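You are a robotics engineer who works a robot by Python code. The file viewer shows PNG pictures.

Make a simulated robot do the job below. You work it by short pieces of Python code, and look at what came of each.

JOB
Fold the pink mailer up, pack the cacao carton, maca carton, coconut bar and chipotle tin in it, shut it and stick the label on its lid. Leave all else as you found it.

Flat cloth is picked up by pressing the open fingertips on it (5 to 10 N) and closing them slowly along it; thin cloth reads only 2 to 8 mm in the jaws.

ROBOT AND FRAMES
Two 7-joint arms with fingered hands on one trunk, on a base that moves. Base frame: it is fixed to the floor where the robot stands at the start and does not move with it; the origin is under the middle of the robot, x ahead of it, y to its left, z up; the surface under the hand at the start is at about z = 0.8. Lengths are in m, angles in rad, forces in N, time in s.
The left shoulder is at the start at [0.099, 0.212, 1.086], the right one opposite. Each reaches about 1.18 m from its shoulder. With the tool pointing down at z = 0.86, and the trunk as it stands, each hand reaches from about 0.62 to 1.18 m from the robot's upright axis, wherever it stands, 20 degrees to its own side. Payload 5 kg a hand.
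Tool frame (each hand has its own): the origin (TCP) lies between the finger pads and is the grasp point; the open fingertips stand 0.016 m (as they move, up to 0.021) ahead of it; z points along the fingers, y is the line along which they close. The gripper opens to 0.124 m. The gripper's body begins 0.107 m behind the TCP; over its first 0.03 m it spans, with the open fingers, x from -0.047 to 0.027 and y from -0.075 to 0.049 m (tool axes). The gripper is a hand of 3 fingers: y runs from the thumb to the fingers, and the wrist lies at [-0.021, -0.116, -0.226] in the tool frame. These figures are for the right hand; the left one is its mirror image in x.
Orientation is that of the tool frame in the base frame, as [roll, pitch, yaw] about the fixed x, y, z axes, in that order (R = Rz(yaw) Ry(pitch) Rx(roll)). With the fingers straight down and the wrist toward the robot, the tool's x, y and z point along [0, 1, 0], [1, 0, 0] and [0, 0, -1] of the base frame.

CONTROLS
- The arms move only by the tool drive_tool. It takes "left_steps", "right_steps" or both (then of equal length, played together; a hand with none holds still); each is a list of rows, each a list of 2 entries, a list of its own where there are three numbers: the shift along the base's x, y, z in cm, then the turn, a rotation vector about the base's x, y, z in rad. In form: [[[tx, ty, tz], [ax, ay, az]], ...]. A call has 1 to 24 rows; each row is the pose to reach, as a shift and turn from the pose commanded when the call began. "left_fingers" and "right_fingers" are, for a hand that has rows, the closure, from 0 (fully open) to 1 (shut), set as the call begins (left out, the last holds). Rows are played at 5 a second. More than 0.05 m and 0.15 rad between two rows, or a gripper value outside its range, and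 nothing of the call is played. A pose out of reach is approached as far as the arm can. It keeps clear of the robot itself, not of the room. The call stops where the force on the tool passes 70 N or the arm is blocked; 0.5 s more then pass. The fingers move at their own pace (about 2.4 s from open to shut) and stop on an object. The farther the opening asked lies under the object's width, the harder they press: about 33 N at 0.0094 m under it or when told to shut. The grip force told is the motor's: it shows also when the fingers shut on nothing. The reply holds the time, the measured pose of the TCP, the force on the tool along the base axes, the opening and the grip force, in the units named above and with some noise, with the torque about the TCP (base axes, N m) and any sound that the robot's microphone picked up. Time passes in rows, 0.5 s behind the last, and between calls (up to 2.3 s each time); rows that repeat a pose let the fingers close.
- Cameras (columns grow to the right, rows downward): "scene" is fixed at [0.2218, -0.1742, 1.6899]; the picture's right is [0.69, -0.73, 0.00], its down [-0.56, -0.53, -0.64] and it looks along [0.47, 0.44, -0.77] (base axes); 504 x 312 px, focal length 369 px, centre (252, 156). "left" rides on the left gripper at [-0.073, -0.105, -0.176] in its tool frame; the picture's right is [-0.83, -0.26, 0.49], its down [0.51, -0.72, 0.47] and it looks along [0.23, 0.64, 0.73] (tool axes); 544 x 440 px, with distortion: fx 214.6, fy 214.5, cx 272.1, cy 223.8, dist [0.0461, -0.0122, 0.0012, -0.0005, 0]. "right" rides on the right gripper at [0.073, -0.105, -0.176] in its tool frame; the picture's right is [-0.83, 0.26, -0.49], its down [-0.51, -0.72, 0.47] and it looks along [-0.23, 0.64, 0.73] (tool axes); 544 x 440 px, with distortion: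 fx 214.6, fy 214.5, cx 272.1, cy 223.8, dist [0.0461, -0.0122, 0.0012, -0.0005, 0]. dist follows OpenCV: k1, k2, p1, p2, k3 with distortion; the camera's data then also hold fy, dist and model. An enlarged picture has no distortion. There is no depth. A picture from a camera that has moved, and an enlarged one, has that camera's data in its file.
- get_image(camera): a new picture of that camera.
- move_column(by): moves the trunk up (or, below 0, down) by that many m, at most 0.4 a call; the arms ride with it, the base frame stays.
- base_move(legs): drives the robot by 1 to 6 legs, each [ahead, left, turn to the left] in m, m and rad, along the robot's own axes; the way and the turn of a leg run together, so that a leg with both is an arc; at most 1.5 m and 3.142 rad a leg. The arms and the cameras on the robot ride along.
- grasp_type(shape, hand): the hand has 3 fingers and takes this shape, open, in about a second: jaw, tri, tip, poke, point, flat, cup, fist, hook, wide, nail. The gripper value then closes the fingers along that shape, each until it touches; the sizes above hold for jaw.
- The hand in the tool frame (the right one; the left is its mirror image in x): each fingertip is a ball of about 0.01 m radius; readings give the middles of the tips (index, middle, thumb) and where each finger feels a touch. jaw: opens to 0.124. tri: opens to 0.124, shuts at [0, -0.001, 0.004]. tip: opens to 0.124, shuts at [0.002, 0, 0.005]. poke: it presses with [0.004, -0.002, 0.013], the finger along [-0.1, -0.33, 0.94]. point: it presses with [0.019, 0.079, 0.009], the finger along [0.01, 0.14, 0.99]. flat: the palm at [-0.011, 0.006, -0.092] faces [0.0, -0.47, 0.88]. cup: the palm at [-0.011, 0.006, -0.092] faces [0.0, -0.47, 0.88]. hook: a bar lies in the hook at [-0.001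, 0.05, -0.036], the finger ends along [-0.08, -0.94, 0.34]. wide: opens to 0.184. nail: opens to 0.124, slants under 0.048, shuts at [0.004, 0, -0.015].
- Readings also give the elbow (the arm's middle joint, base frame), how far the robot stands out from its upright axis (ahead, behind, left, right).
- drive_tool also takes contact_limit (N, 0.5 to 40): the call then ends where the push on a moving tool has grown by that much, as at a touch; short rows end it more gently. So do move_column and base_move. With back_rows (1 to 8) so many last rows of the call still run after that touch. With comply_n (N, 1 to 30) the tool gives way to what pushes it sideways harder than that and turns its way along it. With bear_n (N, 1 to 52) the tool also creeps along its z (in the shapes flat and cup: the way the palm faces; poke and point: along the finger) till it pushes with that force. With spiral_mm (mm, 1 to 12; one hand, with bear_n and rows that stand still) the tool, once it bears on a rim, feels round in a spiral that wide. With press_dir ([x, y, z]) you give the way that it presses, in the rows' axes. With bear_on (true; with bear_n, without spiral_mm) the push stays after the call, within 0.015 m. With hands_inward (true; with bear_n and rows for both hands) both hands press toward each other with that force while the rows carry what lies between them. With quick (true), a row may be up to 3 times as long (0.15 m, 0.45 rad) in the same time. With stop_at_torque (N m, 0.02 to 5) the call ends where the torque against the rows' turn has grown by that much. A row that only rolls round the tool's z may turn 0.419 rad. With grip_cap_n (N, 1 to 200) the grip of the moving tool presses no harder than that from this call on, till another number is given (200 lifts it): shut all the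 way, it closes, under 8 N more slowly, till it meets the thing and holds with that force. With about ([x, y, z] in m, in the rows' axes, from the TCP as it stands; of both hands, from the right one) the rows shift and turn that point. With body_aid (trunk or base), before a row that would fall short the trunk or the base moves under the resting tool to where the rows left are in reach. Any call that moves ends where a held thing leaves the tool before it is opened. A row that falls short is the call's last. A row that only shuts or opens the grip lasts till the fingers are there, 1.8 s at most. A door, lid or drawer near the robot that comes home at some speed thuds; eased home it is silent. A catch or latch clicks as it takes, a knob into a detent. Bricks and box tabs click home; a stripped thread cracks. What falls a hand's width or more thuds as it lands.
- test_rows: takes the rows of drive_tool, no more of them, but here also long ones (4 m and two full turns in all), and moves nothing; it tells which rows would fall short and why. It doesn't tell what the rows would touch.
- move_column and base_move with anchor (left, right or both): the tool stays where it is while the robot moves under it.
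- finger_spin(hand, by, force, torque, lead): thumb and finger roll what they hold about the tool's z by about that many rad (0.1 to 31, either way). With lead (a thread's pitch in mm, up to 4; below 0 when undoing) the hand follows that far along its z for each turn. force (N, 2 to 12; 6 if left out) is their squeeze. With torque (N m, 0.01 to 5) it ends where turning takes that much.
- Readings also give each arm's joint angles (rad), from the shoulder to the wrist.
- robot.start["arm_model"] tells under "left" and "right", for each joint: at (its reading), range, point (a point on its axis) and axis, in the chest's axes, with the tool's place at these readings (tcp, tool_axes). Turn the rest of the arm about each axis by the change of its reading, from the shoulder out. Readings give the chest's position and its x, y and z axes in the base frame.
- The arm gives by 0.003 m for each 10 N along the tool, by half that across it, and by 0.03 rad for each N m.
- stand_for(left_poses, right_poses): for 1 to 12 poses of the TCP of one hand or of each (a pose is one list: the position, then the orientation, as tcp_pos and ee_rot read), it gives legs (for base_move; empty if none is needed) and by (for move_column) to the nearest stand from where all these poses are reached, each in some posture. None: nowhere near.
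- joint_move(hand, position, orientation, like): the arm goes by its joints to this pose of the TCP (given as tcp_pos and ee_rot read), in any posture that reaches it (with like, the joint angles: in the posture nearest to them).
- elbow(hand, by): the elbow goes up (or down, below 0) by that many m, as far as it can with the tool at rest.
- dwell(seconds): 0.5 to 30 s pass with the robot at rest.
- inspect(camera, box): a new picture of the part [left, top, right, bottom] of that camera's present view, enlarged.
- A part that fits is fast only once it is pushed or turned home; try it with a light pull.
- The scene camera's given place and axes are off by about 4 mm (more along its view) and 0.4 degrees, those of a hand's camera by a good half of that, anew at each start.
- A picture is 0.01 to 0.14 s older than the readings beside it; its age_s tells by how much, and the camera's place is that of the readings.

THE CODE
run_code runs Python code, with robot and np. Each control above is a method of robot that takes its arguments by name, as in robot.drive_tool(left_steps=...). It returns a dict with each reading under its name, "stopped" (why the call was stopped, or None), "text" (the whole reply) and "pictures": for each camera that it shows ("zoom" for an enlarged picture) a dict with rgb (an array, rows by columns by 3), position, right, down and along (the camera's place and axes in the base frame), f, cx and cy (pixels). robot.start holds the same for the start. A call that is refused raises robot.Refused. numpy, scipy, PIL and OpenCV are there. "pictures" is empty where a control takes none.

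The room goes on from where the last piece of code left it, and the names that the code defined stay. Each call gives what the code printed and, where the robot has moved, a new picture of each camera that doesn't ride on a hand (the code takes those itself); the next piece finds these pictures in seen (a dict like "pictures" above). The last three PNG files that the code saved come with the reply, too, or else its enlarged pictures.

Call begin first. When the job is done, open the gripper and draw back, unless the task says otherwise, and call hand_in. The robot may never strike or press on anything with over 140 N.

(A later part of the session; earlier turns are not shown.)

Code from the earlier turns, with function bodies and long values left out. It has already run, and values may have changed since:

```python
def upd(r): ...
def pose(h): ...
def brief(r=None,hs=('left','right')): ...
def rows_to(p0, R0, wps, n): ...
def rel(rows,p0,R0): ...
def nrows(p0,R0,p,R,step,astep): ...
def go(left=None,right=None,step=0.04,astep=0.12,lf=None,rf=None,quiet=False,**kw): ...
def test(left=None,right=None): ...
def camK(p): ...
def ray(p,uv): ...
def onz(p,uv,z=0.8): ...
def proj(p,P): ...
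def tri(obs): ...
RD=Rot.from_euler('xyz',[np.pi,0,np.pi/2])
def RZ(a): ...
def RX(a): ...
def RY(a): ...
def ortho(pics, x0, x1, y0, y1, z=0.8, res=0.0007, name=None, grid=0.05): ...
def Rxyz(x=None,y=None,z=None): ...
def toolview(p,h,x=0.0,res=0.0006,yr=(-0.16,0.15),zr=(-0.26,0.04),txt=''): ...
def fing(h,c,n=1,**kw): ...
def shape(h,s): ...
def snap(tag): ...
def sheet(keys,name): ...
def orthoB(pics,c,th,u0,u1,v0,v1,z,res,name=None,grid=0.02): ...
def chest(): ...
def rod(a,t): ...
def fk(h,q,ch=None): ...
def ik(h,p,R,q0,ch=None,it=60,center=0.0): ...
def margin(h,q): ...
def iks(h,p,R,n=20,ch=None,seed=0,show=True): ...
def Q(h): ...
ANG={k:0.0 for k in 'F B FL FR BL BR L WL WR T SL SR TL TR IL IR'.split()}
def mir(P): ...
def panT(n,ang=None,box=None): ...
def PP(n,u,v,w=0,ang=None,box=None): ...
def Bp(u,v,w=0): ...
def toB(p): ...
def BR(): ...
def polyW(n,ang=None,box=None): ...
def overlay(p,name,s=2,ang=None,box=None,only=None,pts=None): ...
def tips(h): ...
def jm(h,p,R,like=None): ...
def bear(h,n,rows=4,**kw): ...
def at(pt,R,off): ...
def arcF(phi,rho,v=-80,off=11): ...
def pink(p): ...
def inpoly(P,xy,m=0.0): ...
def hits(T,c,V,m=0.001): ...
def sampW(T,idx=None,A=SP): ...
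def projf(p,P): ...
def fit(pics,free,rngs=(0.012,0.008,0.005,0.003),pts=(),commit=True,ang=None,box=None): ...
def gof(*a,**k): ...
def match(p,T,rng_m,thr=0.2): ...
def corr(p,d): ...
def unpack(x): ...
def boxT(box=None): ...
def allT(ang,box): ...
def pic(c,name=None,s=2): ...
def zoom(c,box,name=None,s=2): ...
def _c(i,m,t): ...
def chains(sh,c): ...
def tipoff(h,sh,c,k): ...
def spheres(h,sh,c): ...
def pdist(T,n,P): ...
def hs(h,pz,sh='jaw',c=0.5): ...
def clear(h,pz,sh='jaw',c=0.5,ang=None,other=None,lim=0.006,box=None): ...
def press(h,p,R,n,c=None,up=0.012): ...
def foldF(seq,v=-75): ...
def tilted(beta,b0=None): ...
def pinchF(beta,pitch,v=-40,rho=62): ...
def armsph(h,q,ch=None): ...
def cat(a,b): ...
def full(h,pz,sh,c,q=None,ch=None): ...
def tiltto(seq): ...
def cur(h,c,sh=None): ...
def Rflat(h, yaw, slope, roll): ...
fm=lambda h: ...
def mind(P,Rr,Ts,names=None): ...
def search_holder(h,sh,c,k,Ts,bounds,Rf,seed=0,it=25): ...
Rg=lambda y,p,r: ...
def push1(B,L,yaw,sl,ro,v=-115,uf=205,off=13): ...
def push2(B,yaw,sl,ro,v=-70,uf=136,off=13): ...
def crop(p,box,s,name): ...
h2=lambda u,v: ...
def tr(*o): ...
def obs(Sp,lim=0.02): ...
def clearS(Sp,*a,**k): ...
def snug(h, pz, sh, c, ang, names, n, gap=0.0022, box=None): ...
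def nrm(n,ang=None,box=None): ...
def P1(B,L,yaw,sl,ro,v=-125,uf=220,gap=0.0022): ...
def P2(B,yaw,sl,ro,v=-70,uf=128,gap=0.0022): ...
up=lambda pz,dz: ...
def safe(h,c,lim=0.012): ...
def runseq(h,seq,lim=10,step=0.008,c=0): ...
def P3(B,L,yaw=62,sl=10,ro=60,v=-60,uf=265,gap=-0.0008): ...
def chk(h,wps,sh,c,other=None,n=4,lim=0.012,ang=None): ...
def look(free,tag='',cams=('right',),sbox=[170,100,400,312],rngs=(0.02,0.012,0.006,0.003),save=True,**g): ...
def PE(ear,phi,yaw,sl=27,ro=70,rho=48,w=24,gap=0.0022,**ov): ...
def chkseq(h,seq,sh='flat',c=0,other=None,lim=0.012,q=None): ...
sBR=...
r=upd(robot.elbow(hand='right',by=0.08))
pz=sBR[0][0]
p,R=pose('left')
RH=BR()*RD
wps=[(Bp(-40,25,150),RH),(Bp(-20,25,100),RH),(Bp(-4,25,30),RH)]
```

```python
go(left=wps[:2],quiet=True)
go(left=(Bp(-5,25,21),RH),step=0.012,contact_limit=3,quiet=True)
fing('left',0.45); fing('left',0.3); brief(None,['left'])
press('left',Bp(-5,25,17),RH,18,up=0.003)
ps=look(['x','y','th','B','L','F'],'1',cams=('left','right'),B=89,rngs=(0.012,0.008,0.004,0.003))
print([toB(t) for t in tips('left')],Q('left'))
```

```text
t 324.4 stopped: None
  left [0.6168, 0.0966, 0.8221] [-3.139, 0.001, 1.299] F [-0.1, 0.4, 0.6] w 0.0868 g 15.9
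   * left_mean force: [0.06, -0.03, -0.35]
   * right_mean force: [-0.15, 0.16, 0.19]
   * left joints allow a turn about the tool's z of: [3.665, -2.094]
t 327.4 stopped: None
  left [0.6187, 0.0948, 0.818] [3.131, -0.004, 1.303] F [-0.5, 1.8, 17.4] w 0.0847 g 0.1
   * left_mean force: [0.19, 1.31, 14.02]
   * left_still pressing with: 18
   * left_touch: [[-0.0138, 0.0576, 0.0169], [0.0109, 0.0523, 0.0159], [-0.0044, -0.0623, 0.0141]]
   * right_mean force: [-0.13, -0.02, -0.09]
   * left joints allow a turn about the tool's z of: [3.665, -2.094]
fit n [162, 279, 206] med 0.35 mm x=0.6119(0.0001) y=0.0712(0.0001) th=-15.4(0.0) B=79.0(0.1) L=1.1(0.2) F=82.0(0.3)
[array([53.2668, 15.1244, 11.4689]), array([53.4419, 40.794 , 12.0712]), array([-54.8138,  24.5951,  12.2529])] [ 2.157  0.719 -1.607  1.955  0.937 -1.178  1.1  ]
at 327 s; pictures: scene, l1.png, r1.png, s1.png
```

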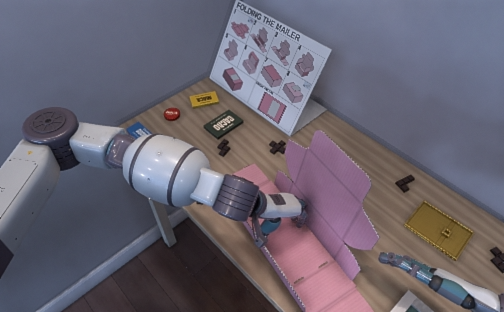

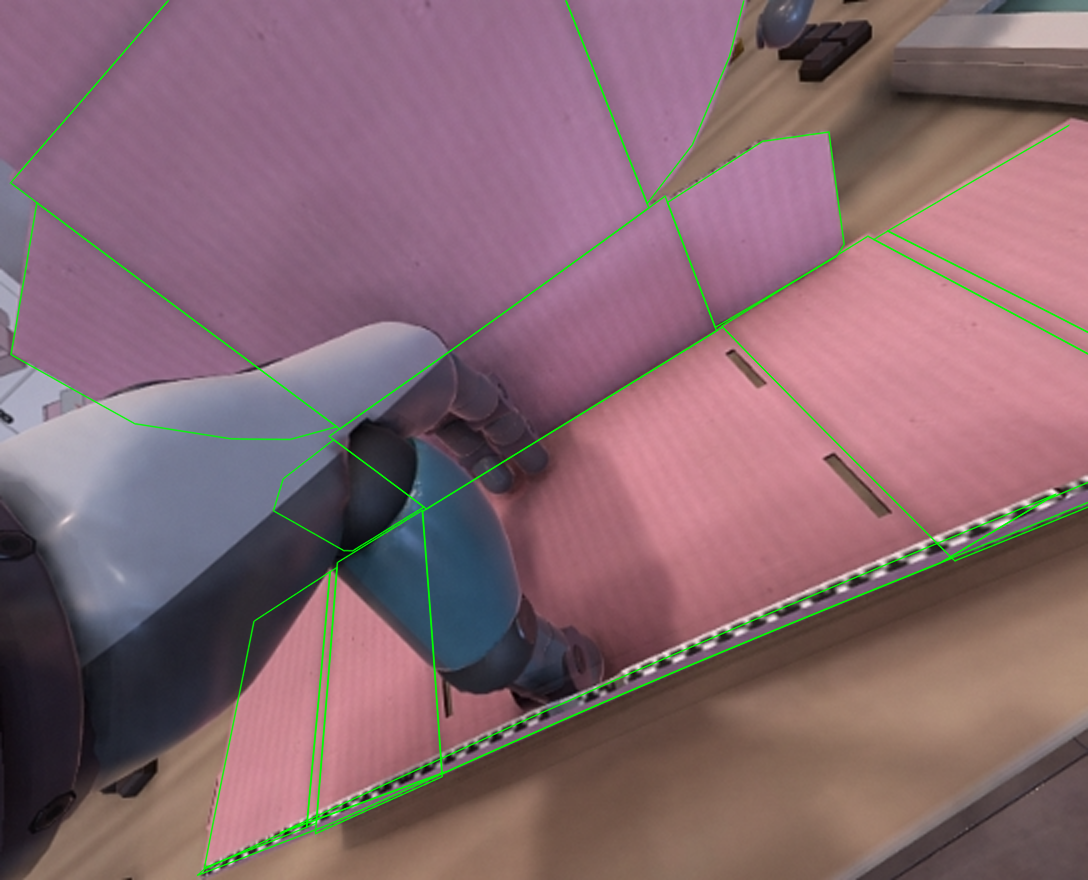

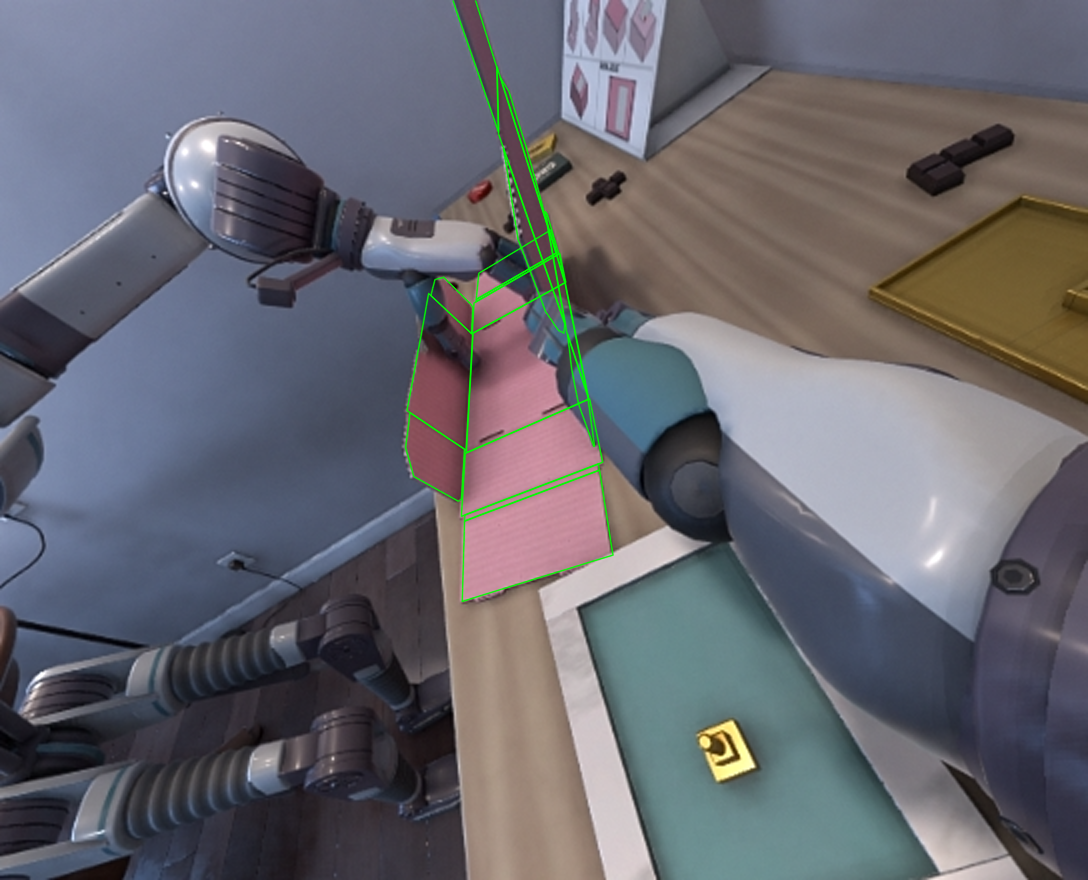

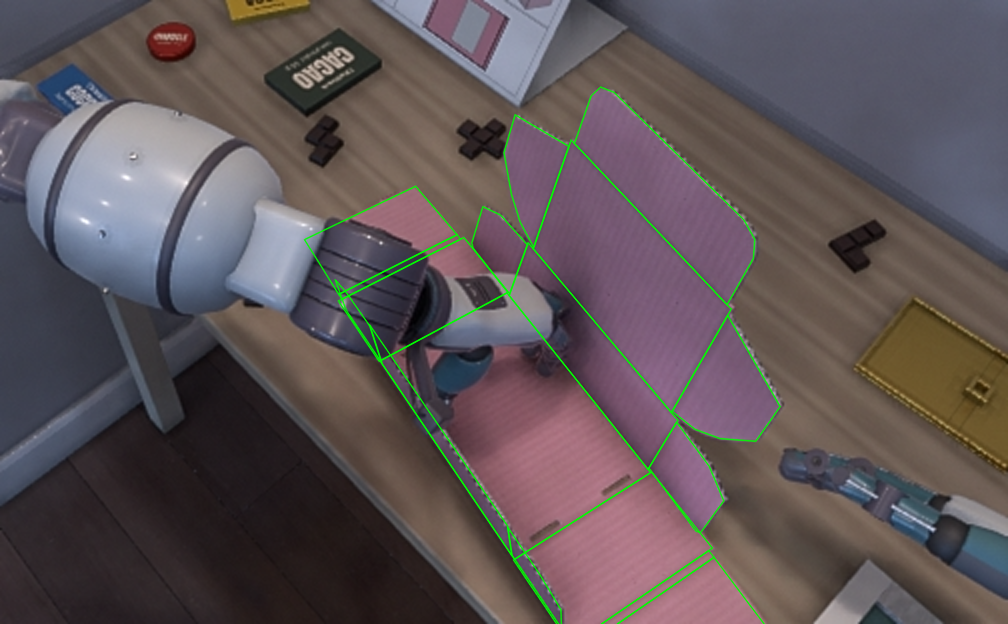

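```python
OL=cur('left',0.3); ANG.update(BR=2,L=0)
sBR=[PE('BR',0,106,ro=85,w=20,gap=0.012,B=79)]+[PE('BR',f,y,ro=85,w=20,B=b) for f,y,b in ((10,104,83),(20,100,85),(30,98,85),(40,95,85),(60,90,85),(80,85,85),(100,82,85),(115,80,85),(130,78,85))]
chkseq('right',sBR,other=OL)
pz=sBR[0][0]
go(right=[(pz[0]+BR().apply([0.01,-0.01,0.04]),pz[1])],quiet=True)
ok=runseq('right',sBR[:6],lim=6)
ps=look(['x','y','th','B','L','BR'],'1',cams=('left','right'),BR=60,B=85,rngs=(0.012,0.008,0.004,0.003))
```

```text
{'B': 79, 'BR': 0} table:mT 5 | hands iT-i1 155  #  m0.25
{'B': 83, 'BR': 10} BR:iT 2 | table:mT 10 | hands iT-i1 153  #  m0.25
{'B': 85, 'BR': 20} BR:iT 2 | SR:mT 9 | table:mT 12 | hands iT-i1 153  #  m0.26
{'B': 85, 'BR': 30} BR:iT 2 | SR:mT 10 | hands iT-i1 151  #  m0.26
{'B': 85, 'BR': 40} BR:iT 2 | SR:mT 10 | hands iT-i0 149  #  m0.27
{'B': 85, 'BR': 60} BR:iT 2 | SR:mT 12 | hands iT-i0 140  #  m0.30
{'B': 85, 'BR': 80} BR:iT 2 | hands iT-i0 125  #  m0.34
{'B': 85, 'BR': 100} BR:iT 2 | hands iT-i0 108  #  m0.39
{'B': 85, 'BR': 115} BR:mT 2 | hands iT-i0 93  #  m0.43
{'B': 85, 'BR': 130} BR:mT 2 | hands iT-i0 80  #  m0.46
{'B': 79, 'BR': 0} None [0.2, -0.8, -0.3] None other [-1.6, 3.8, 16.8]  []
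{'B': 83, 'BR': 10} None [1.3, -0.7, -0.1] [[0.0197, 0.1156, -0.0227], None, None] other [-2.5, 3.2, 18.2]  []
{'B': 85, 'BR': 20} None [0.2, -0.3, 0.3] [[0.0204, 0.1181, -0.0249], None, None] other [-3.8, 1.6, 17.8]  []
{'B': 85, 'BR': 30} None [1.2, -0.3, 0.9] [[0.0218, 0.117, -0.0219], None, None] other [-2.7, 2.8, 17.1]  []
{'B': 85, 'BR': 40} None [1.0, -0.3, 0.3] [[0.0196, 0.1168, -0.019], None, None] other [-1.6, 3.3, 18.4]  []
{'B': 85, 'BR': 60} None [1.0, -1.7, 1.0] [[0.0223, 0.1276, -0.0292], None, None] other [-2.4, 3.6, 18.2]  []
fit n [153, 153, 193] med 0.54 mm x=0.6111(0.0001) y=0.0705(0.0002) th=-15.2(0.0) B=80.5(0.2) L=0.9(0.2) BR=60.2(0.5)
at 336 s; pictures: scene, l1.png, r1.png, s1.png
```

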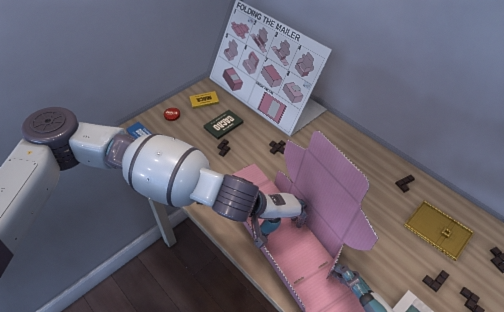

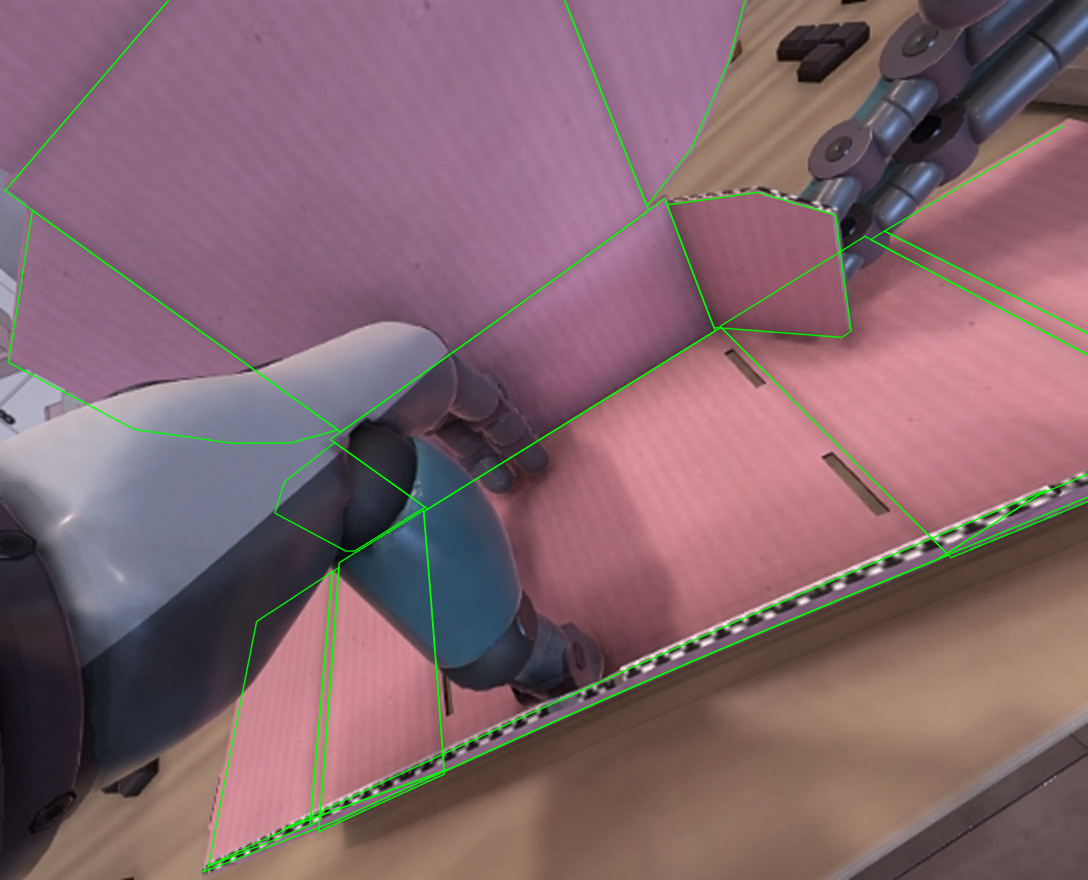

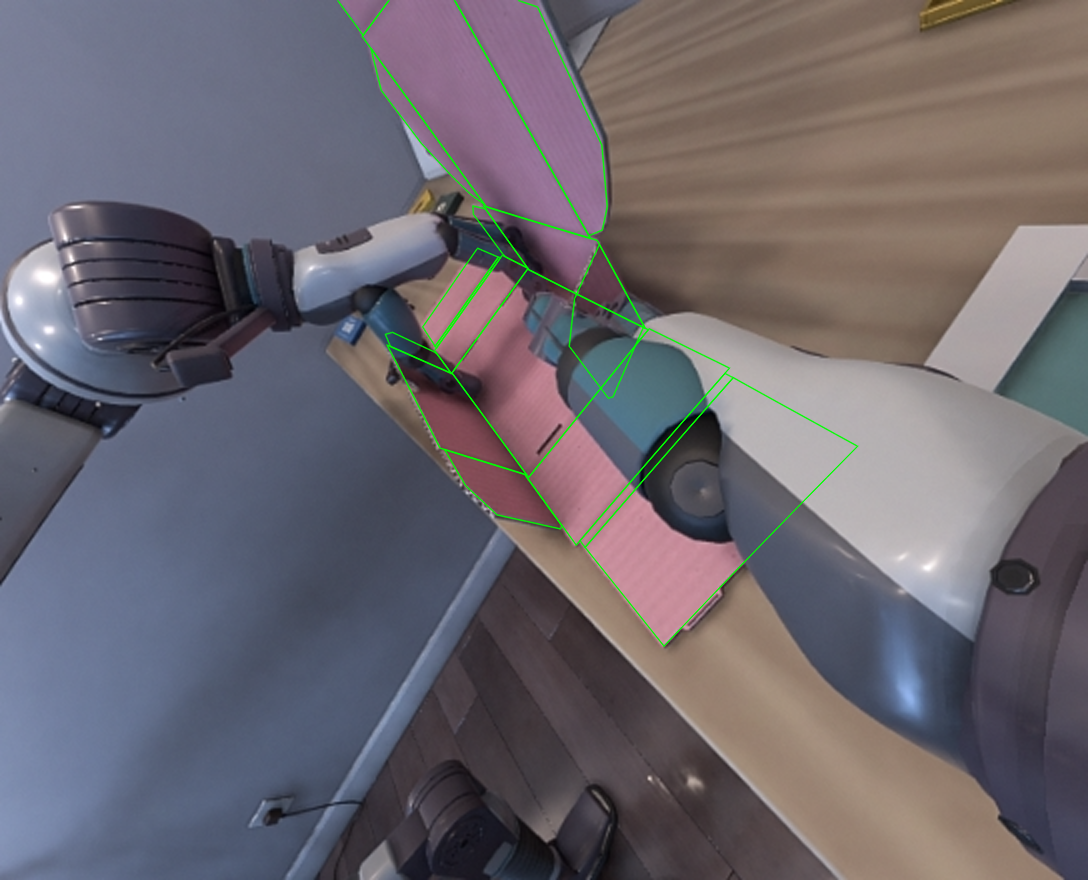

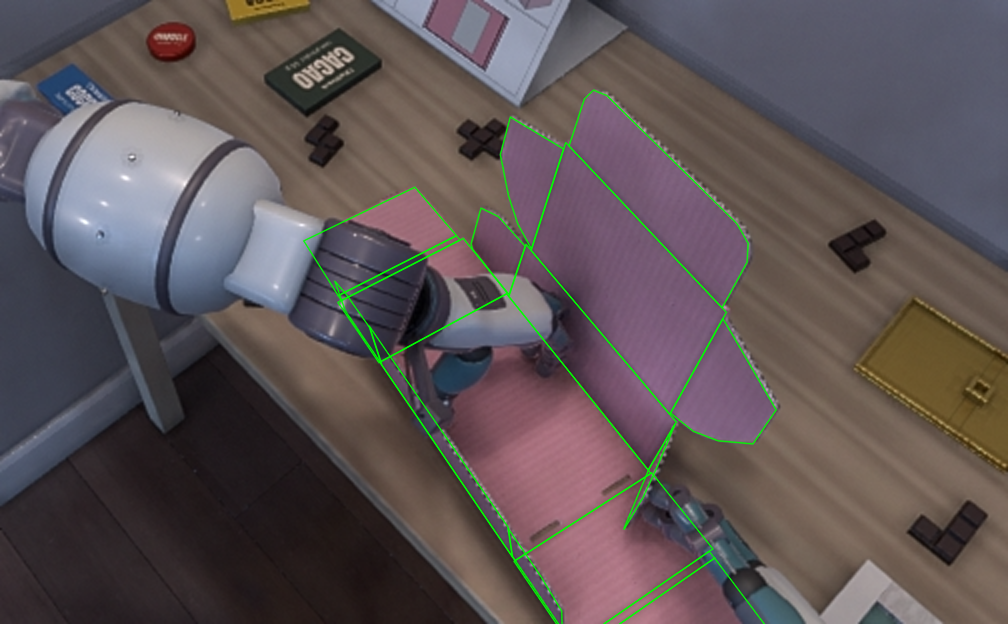

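```python
s2=[PE('BR',f,y,ro=85,w=20,B=80.5) for f,y in ((80,85),(100,82),(115,80),(130,78))]
ok=runseq('right',s2,lim=6)
ps=look(['B','L','BR'],'1',cams=('left','right'),BR=130,rngs=(0.012,0.008,0.004,0.003),save=False); overlay(ps[0],'l1.png')
ok=runseq('right',[PE('BR',f,y,ro=85,w=20,B=80.5,gap=g) for f,y,g in ((110,80,0.002),(90,83,0.002),(70,85,0.01))],lim=6)
ps=look(['B','L','BR'],'2',cams=('left','right'),BR=88,rngs=(0.012,0.008,0.004,0.003),save=False); overlay(ps[0],'l2.png')
```

```text
{'B': 80.5, 'BR': 80} None [1.4, -0.9, -0.8] [[0.0199, 0.12, -0.0202], None, None] other [-0.6, 2.8, 17.6]  []
{'B': 80.5, 'BR': 100} None [-0.5, 0.0, -0.6] [[0.0229, 0.1333, -0.0356], None, None] other [-0.9, 1.5, 17.2]  []
{'B': 80.5, 'BR': 115} None [0.6, -1.2, -0.8] [None, [-0.0101, 0.1425, -0.0221], None] other [-0.6, 2.0, 18.3]  []
{'B': 80.5, 'BR': 130} None [-1.2, -0.7, 0.3] [None, [-0.0102, 0.1421, -0.0225], None] other [-0.6, 2.9, 17.0]  []
fit n [162, 155, 214] med 0.57 mm B=79.7(0.2) L=1.2(0.2) BR=130.0(50.0)
{'B': 80.5, 'BR': 110} None [-0.5, -0.5, 0.6] [None, [-0.009, 0.14, -0.0204], None] other [-0.3, 2.8, 17.2]  []
{'B': 80.5, 'BR': 90} None [-0.8, -0.1, -0.6] None other [-0.9, 1.7, 18.0]  []
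{'B': 80.5, 'BR': 70} None [0.6, 0.4, -0.2] None other [-0.6, 2.4, 18.8]  []
fit n [140, 167, 206] med 0.66 mm B=79.3(0.1) L=1.6(0.2) BR=87.2(0.4)
at 344 s; pictures: scene, l1.png, l2.png
```

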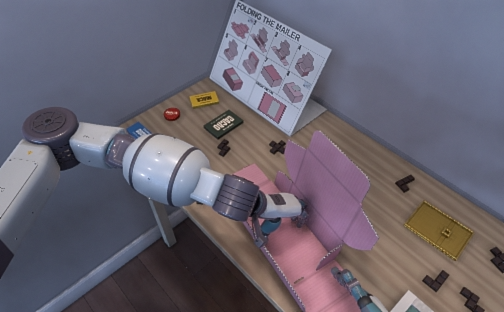

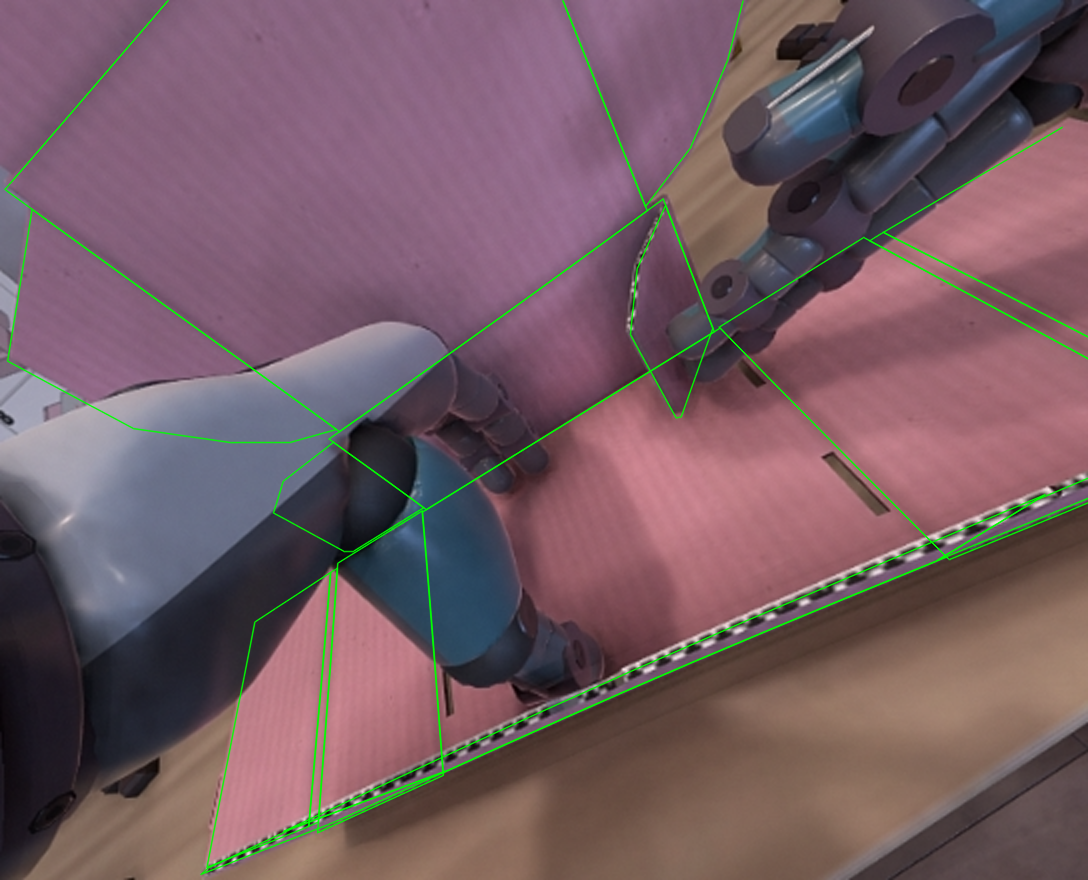

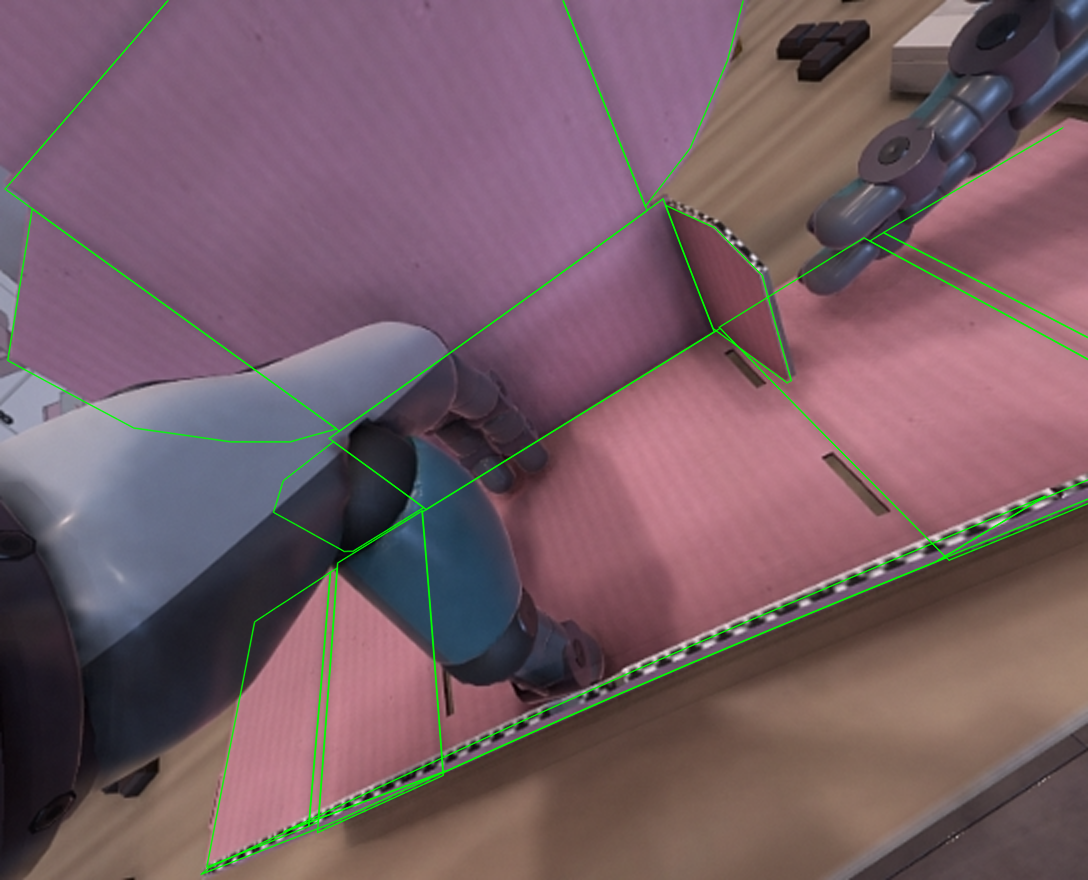

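```python
sFR=[PE('FR',0,70,gap=0.012,w=22)]+[PE('FR',f,y,w=22,F=83) for f,y in ((10,71),(25,74),(40,78),(60,82),(80,86),(100,88),(115,90),(131,90))]
p,R=pose('right'); pz=sFR[0][0]
wps=[(p+BR().apply([0,-0.035,0.03]),R),(p+BR().apply([-0.02,-0.06,0.09]),R),(pz[0]+BR().apply([0,-0.01,0.09]),pz[1]),pz]
chk('right',wps,'flat',0,OL,n=2); chkseq('right',sFR,other=OL)
```

```text
[ -63. -232.   88.] hands iT-palm 158  #  m0.35
[ -63. -249.  103.] hands iT-palm 172  #  m0.34
[ -73. -262.  133.] hands iT-cam 175  #  m0.33
[ -83. -274.  163.] hands iT-cam 170  #  m0.32
[-149. -243.  147.] hands iT-cam 121  #  m0.35
[-216. -211.  131.] hands iT-cam 89  #  m0.10
[-216. -206.   87.] FR:mT 6 | hands tT-cam 109  #  m0.12
[-216. -201.   42.] table:mT 11 | hands tT-cam 124  #  m0.14
{} table:mT 11 | hands tT-cam 124  #  m0.14
{'F': 83, 'FR': 10} FR:mT 2 | SR:mT 11 | hands tT-cam 121  #  m0.20
{'F': 83, 'FR': 25} FR:mT 2 | hands tT-cam 121  #  m0.26
{'F': 83, 'FR': 40} FR:mT 2 | hands tT-cam 120  #  m0.34
{'F': 83, 'FR': 60} FR:mT 2 | hands tT-cam 115  #  m0.42
{'F': 83, 'FR': 80} FR:iT 2 | hands tT-cam 109  #  m0.50
{'F': 83, 'FR': 100} FR:iT 2 | hands tT-cam 101  #  m0.50
{'F': 83, 'FR': 115} FR:iT 2 | hands tT-cam 94  #  m0.49
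{'F': 83, 'FR': 131} FR:iT 2 | hands tT-cam 85  #  m0.51
at 344 s; pictures: none, as the robot has not moved
```

```python
wps[2]=(wps[2][0]+BR().apply([0,-0.02,0.01]),wps[2][1])
r=go(right=wps[:3],quiet=True); print(r['stopped'],[l for l in r['text'].split('\n') if 'reach' in l])
ok=runseq('right',sFR,lim=6)
ps=look(['F','FR'],'1',cams=('left','right'),FR=131,rngs=(0.012,0.008,0.004,0.003),save=False); overlay(ps[0],'l1.png')
if ok:
    ok=runseq('right',[PE('FR',f,y,w=22,F=82,gap=g) for f,y,g in ((110,88,0.002),(90,86,0.002),(70,84,0.01))],lim=6)
    ps=look(['F','FR','BR','B'],'2',cams=('left','right'),FR=88,rngs=(0.012,0.008,0.004,0.003),save=False); overlay(ps[0],'l2.png');overlay(ps[1],'r2.png')
```

```text
None []
{} None [-0.3, 0.3, 0.4] None other [-0.3, 2.5, 17.6]  []
{'F': 83, 'FR': 10} None [0.0, 0.2, -0.6] [None, [-0.0168, 0.1369, -0.0287], None] other [-0.2, 2.0, 17.2]  []
{'F': 83, 'FR': 25} None [-1.9, -0.2, 0.2] [None, [-0.0101, 0.1422, -0.0212], None] other [-0.7, 1.3, 18.7]  []
{'F': 83, 'FR': 40} None [-1.8, -0.8, -0.3] [None, [-0.0105, 0.1424, -0.023], None] other [-1.3, 2.3, 19.0]  []
{'F': 83, 'FR': 60} None [-1.0, -1.2, -0.2] [None, [-0.0069, 0.1414, -0.0215], None] other [-0.5, 2.2, 17.3]  []
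{'F': 83, 'FR': 80} None [-1.2, -0.6, 0.4] [None, [-0.0104, 0.1428, -0.0235], None] other [1.4, 2.6, 19.6]  []
{'F': 83, 'FR': 100} None [-0.6, -1.2, 0.0] [[0.0224, 0.1274, -0.0262], None, None] other [-0.3, 2.3, 17.8]  []
{'F': 83, 'FR': 115} None [-0.5, -1.0, 0.9] [[0.022, 0.1299, -0.0314], None, None] other [-0.1, 2.2, 17.2]  []
{'F': 83, 'FR': 131} None [0.8, -1.5, 0.0] [[0.0202, 0.1205, -0.0235], None, None] other [-0.9, 1.7, 18.2]  []
fit n [154, 126, 223] med 0.92 mm F=84.3(0.2) FR=131.0(50.0)
{'F': 82, 'FR': 110} None [-0.2, -0.9, 0.3] [[0.0209, 0.1264, -0.028], None, None] other [-2.1, 1.2, 19.6]  []
{'F': 82, 'FR': 90} None [0.8, 0.2, 0.9] None other [-1.0, 2.2, 16.7]  []
{'F': 82, 'FR': 70} None [0.1, 0.4, 0.5] None other [-2.7, 1.7, 19.3]  []
fit n [160, 126, 222] med 0.75 mm F=89.4(1.6) FR=88.0(50.0) BR=86.5(0.4) B=79.2(0.0)
at 361 s; pictures: scene, l1.png, l2.png, r2.png
```

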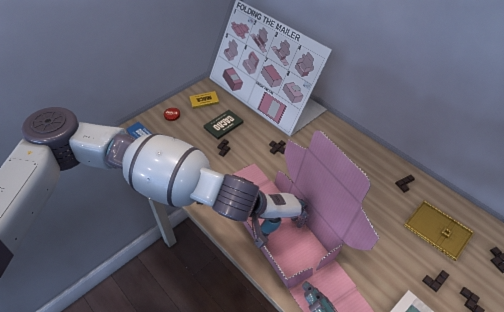

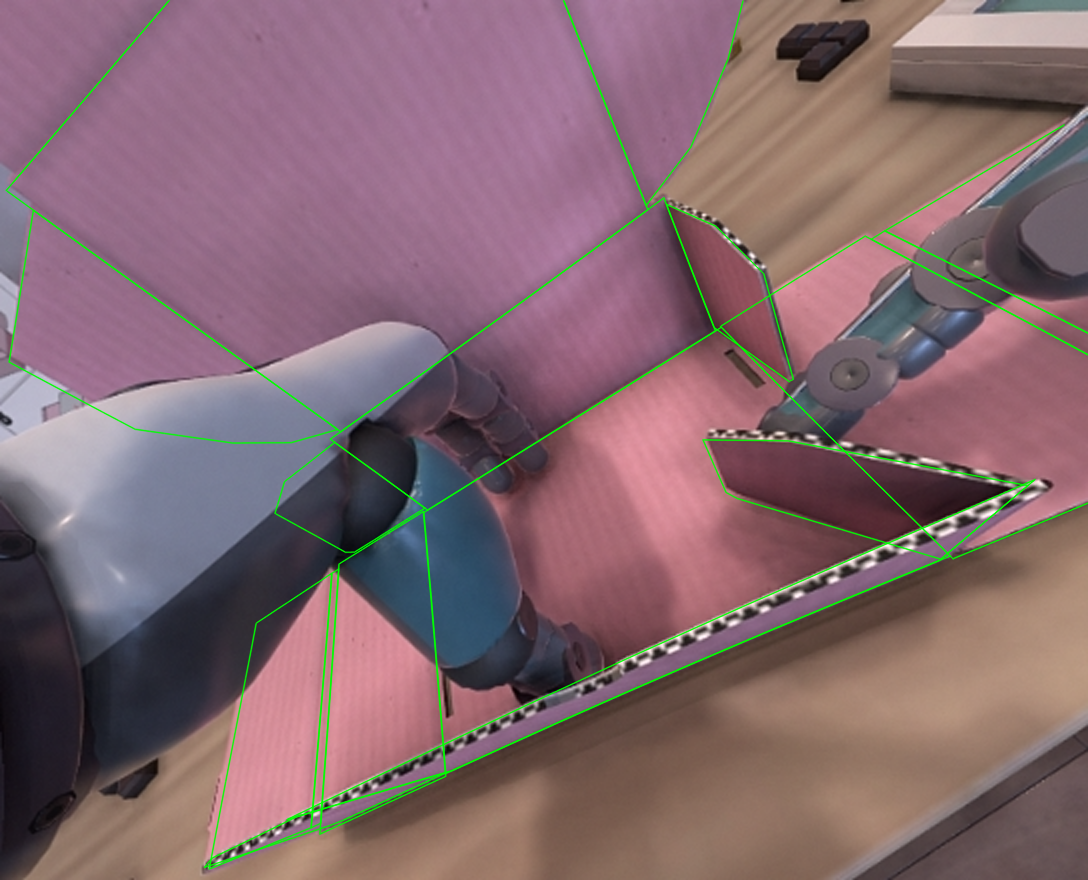

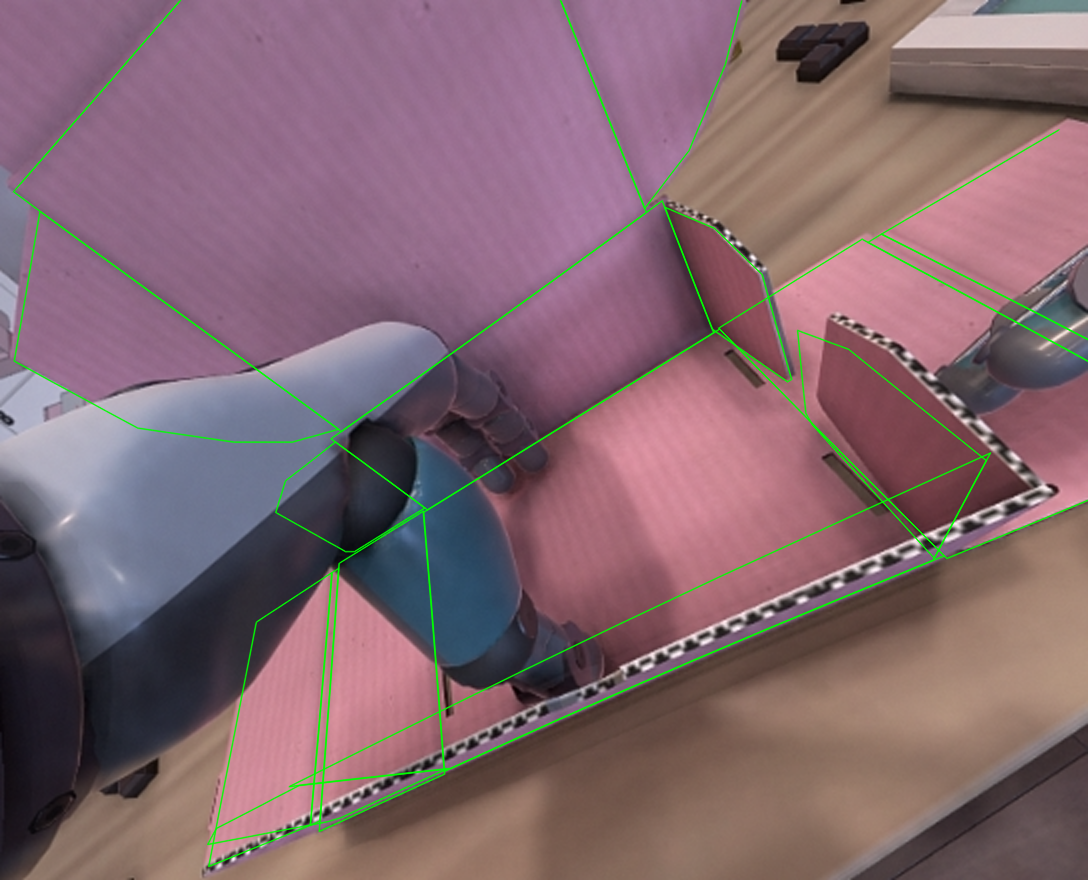

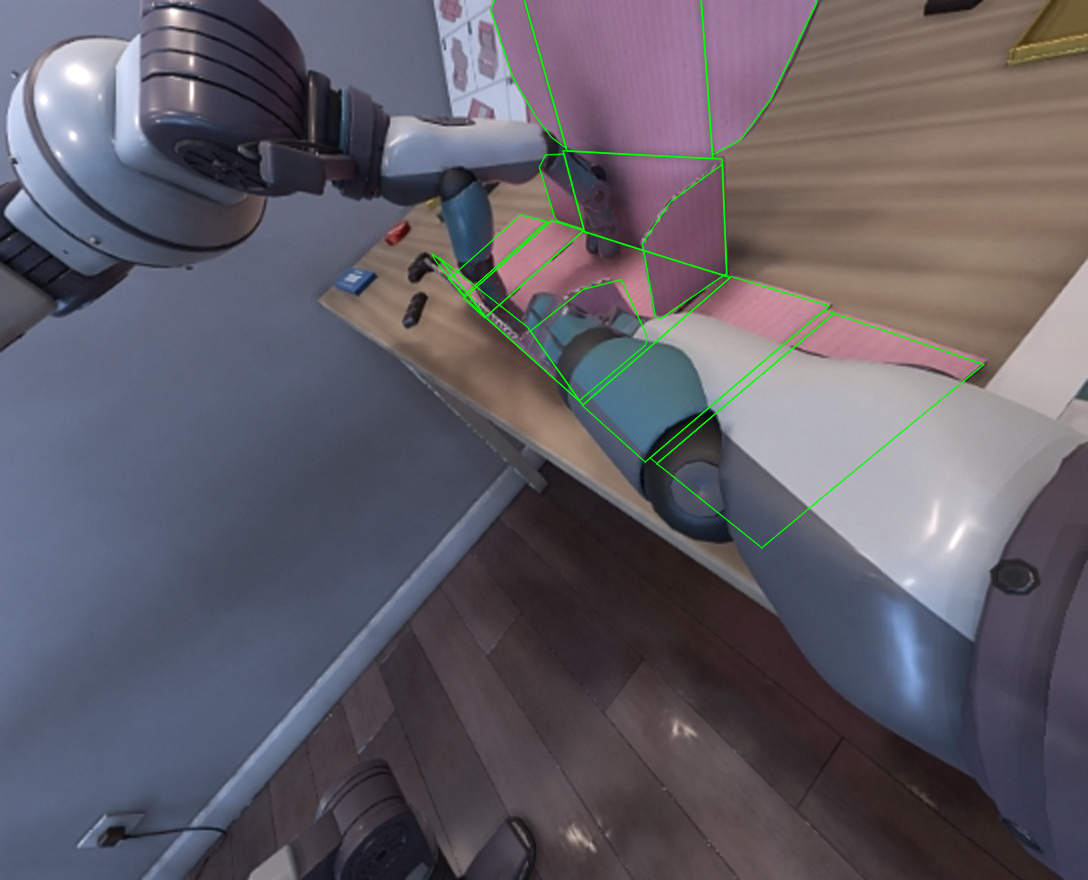

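```python
ANG.update(F=83)
fit([],['F','FR'],rngs=(),pts=[(ps[0],'FR',(-146,-104.5),(1036,490)),(ps[0],'FR',(-131,-172),(831,321)),(ps[0],'FR',(-78,-172),(817,397))])
p,R=pose('right'); go(right=[(p+BR().apply([-0.01,-0.04,0.05]),R),(p+BR().apply([-0.03,-0.06,0.16]),R)],quiet=True)
RH=BR()*RD
p,R=pose('left'); gof(left=(p+[0,0,0.006],R),quiet=True); fing('left',0.85)
gof(left=(Bp(-12,25,100),RH),quiet=True)
go(left=[(Bp(-40,25,150),RH),(Bp(-60,230,190),BR()*RZ(-50)*RD)],quiet=True)
go(right=(Bp(-80,-190,190),BR()*RZ(30)*RD),quiet=True)
shape('right','jaw'); fing('right',0.85); shape('left','flat')
ps=look(['x','y','th','B','L','F','FR','BR'],'1',cams=('left','right'),rngs=(0.012,0.008,0.004,0.003))
print(Q('left'),Q('right'))
```

```text
fit n [] med 0.97 mm F=81.8(0.5) FR=84.0(0.5)
fit n [300, 287, 340] med 0.28 mm x=0.6124(0.0001) y=0.0705(0.0001) th=-15.2(0.0) B=81.1(0.2) L=-0.2(0.2) F=75.1(0.1) FR=84.0(50.0) BR=89.3(0.7)
[ 2.25   1.028 -1.354  1.676  1.92  -1.253 -0.485] [ 2.402  1.026 -1.447  2.29   1.29  -1.384  1.047]
at 375 s; pictures: scene, l1.png, r1.png, s1.png
```

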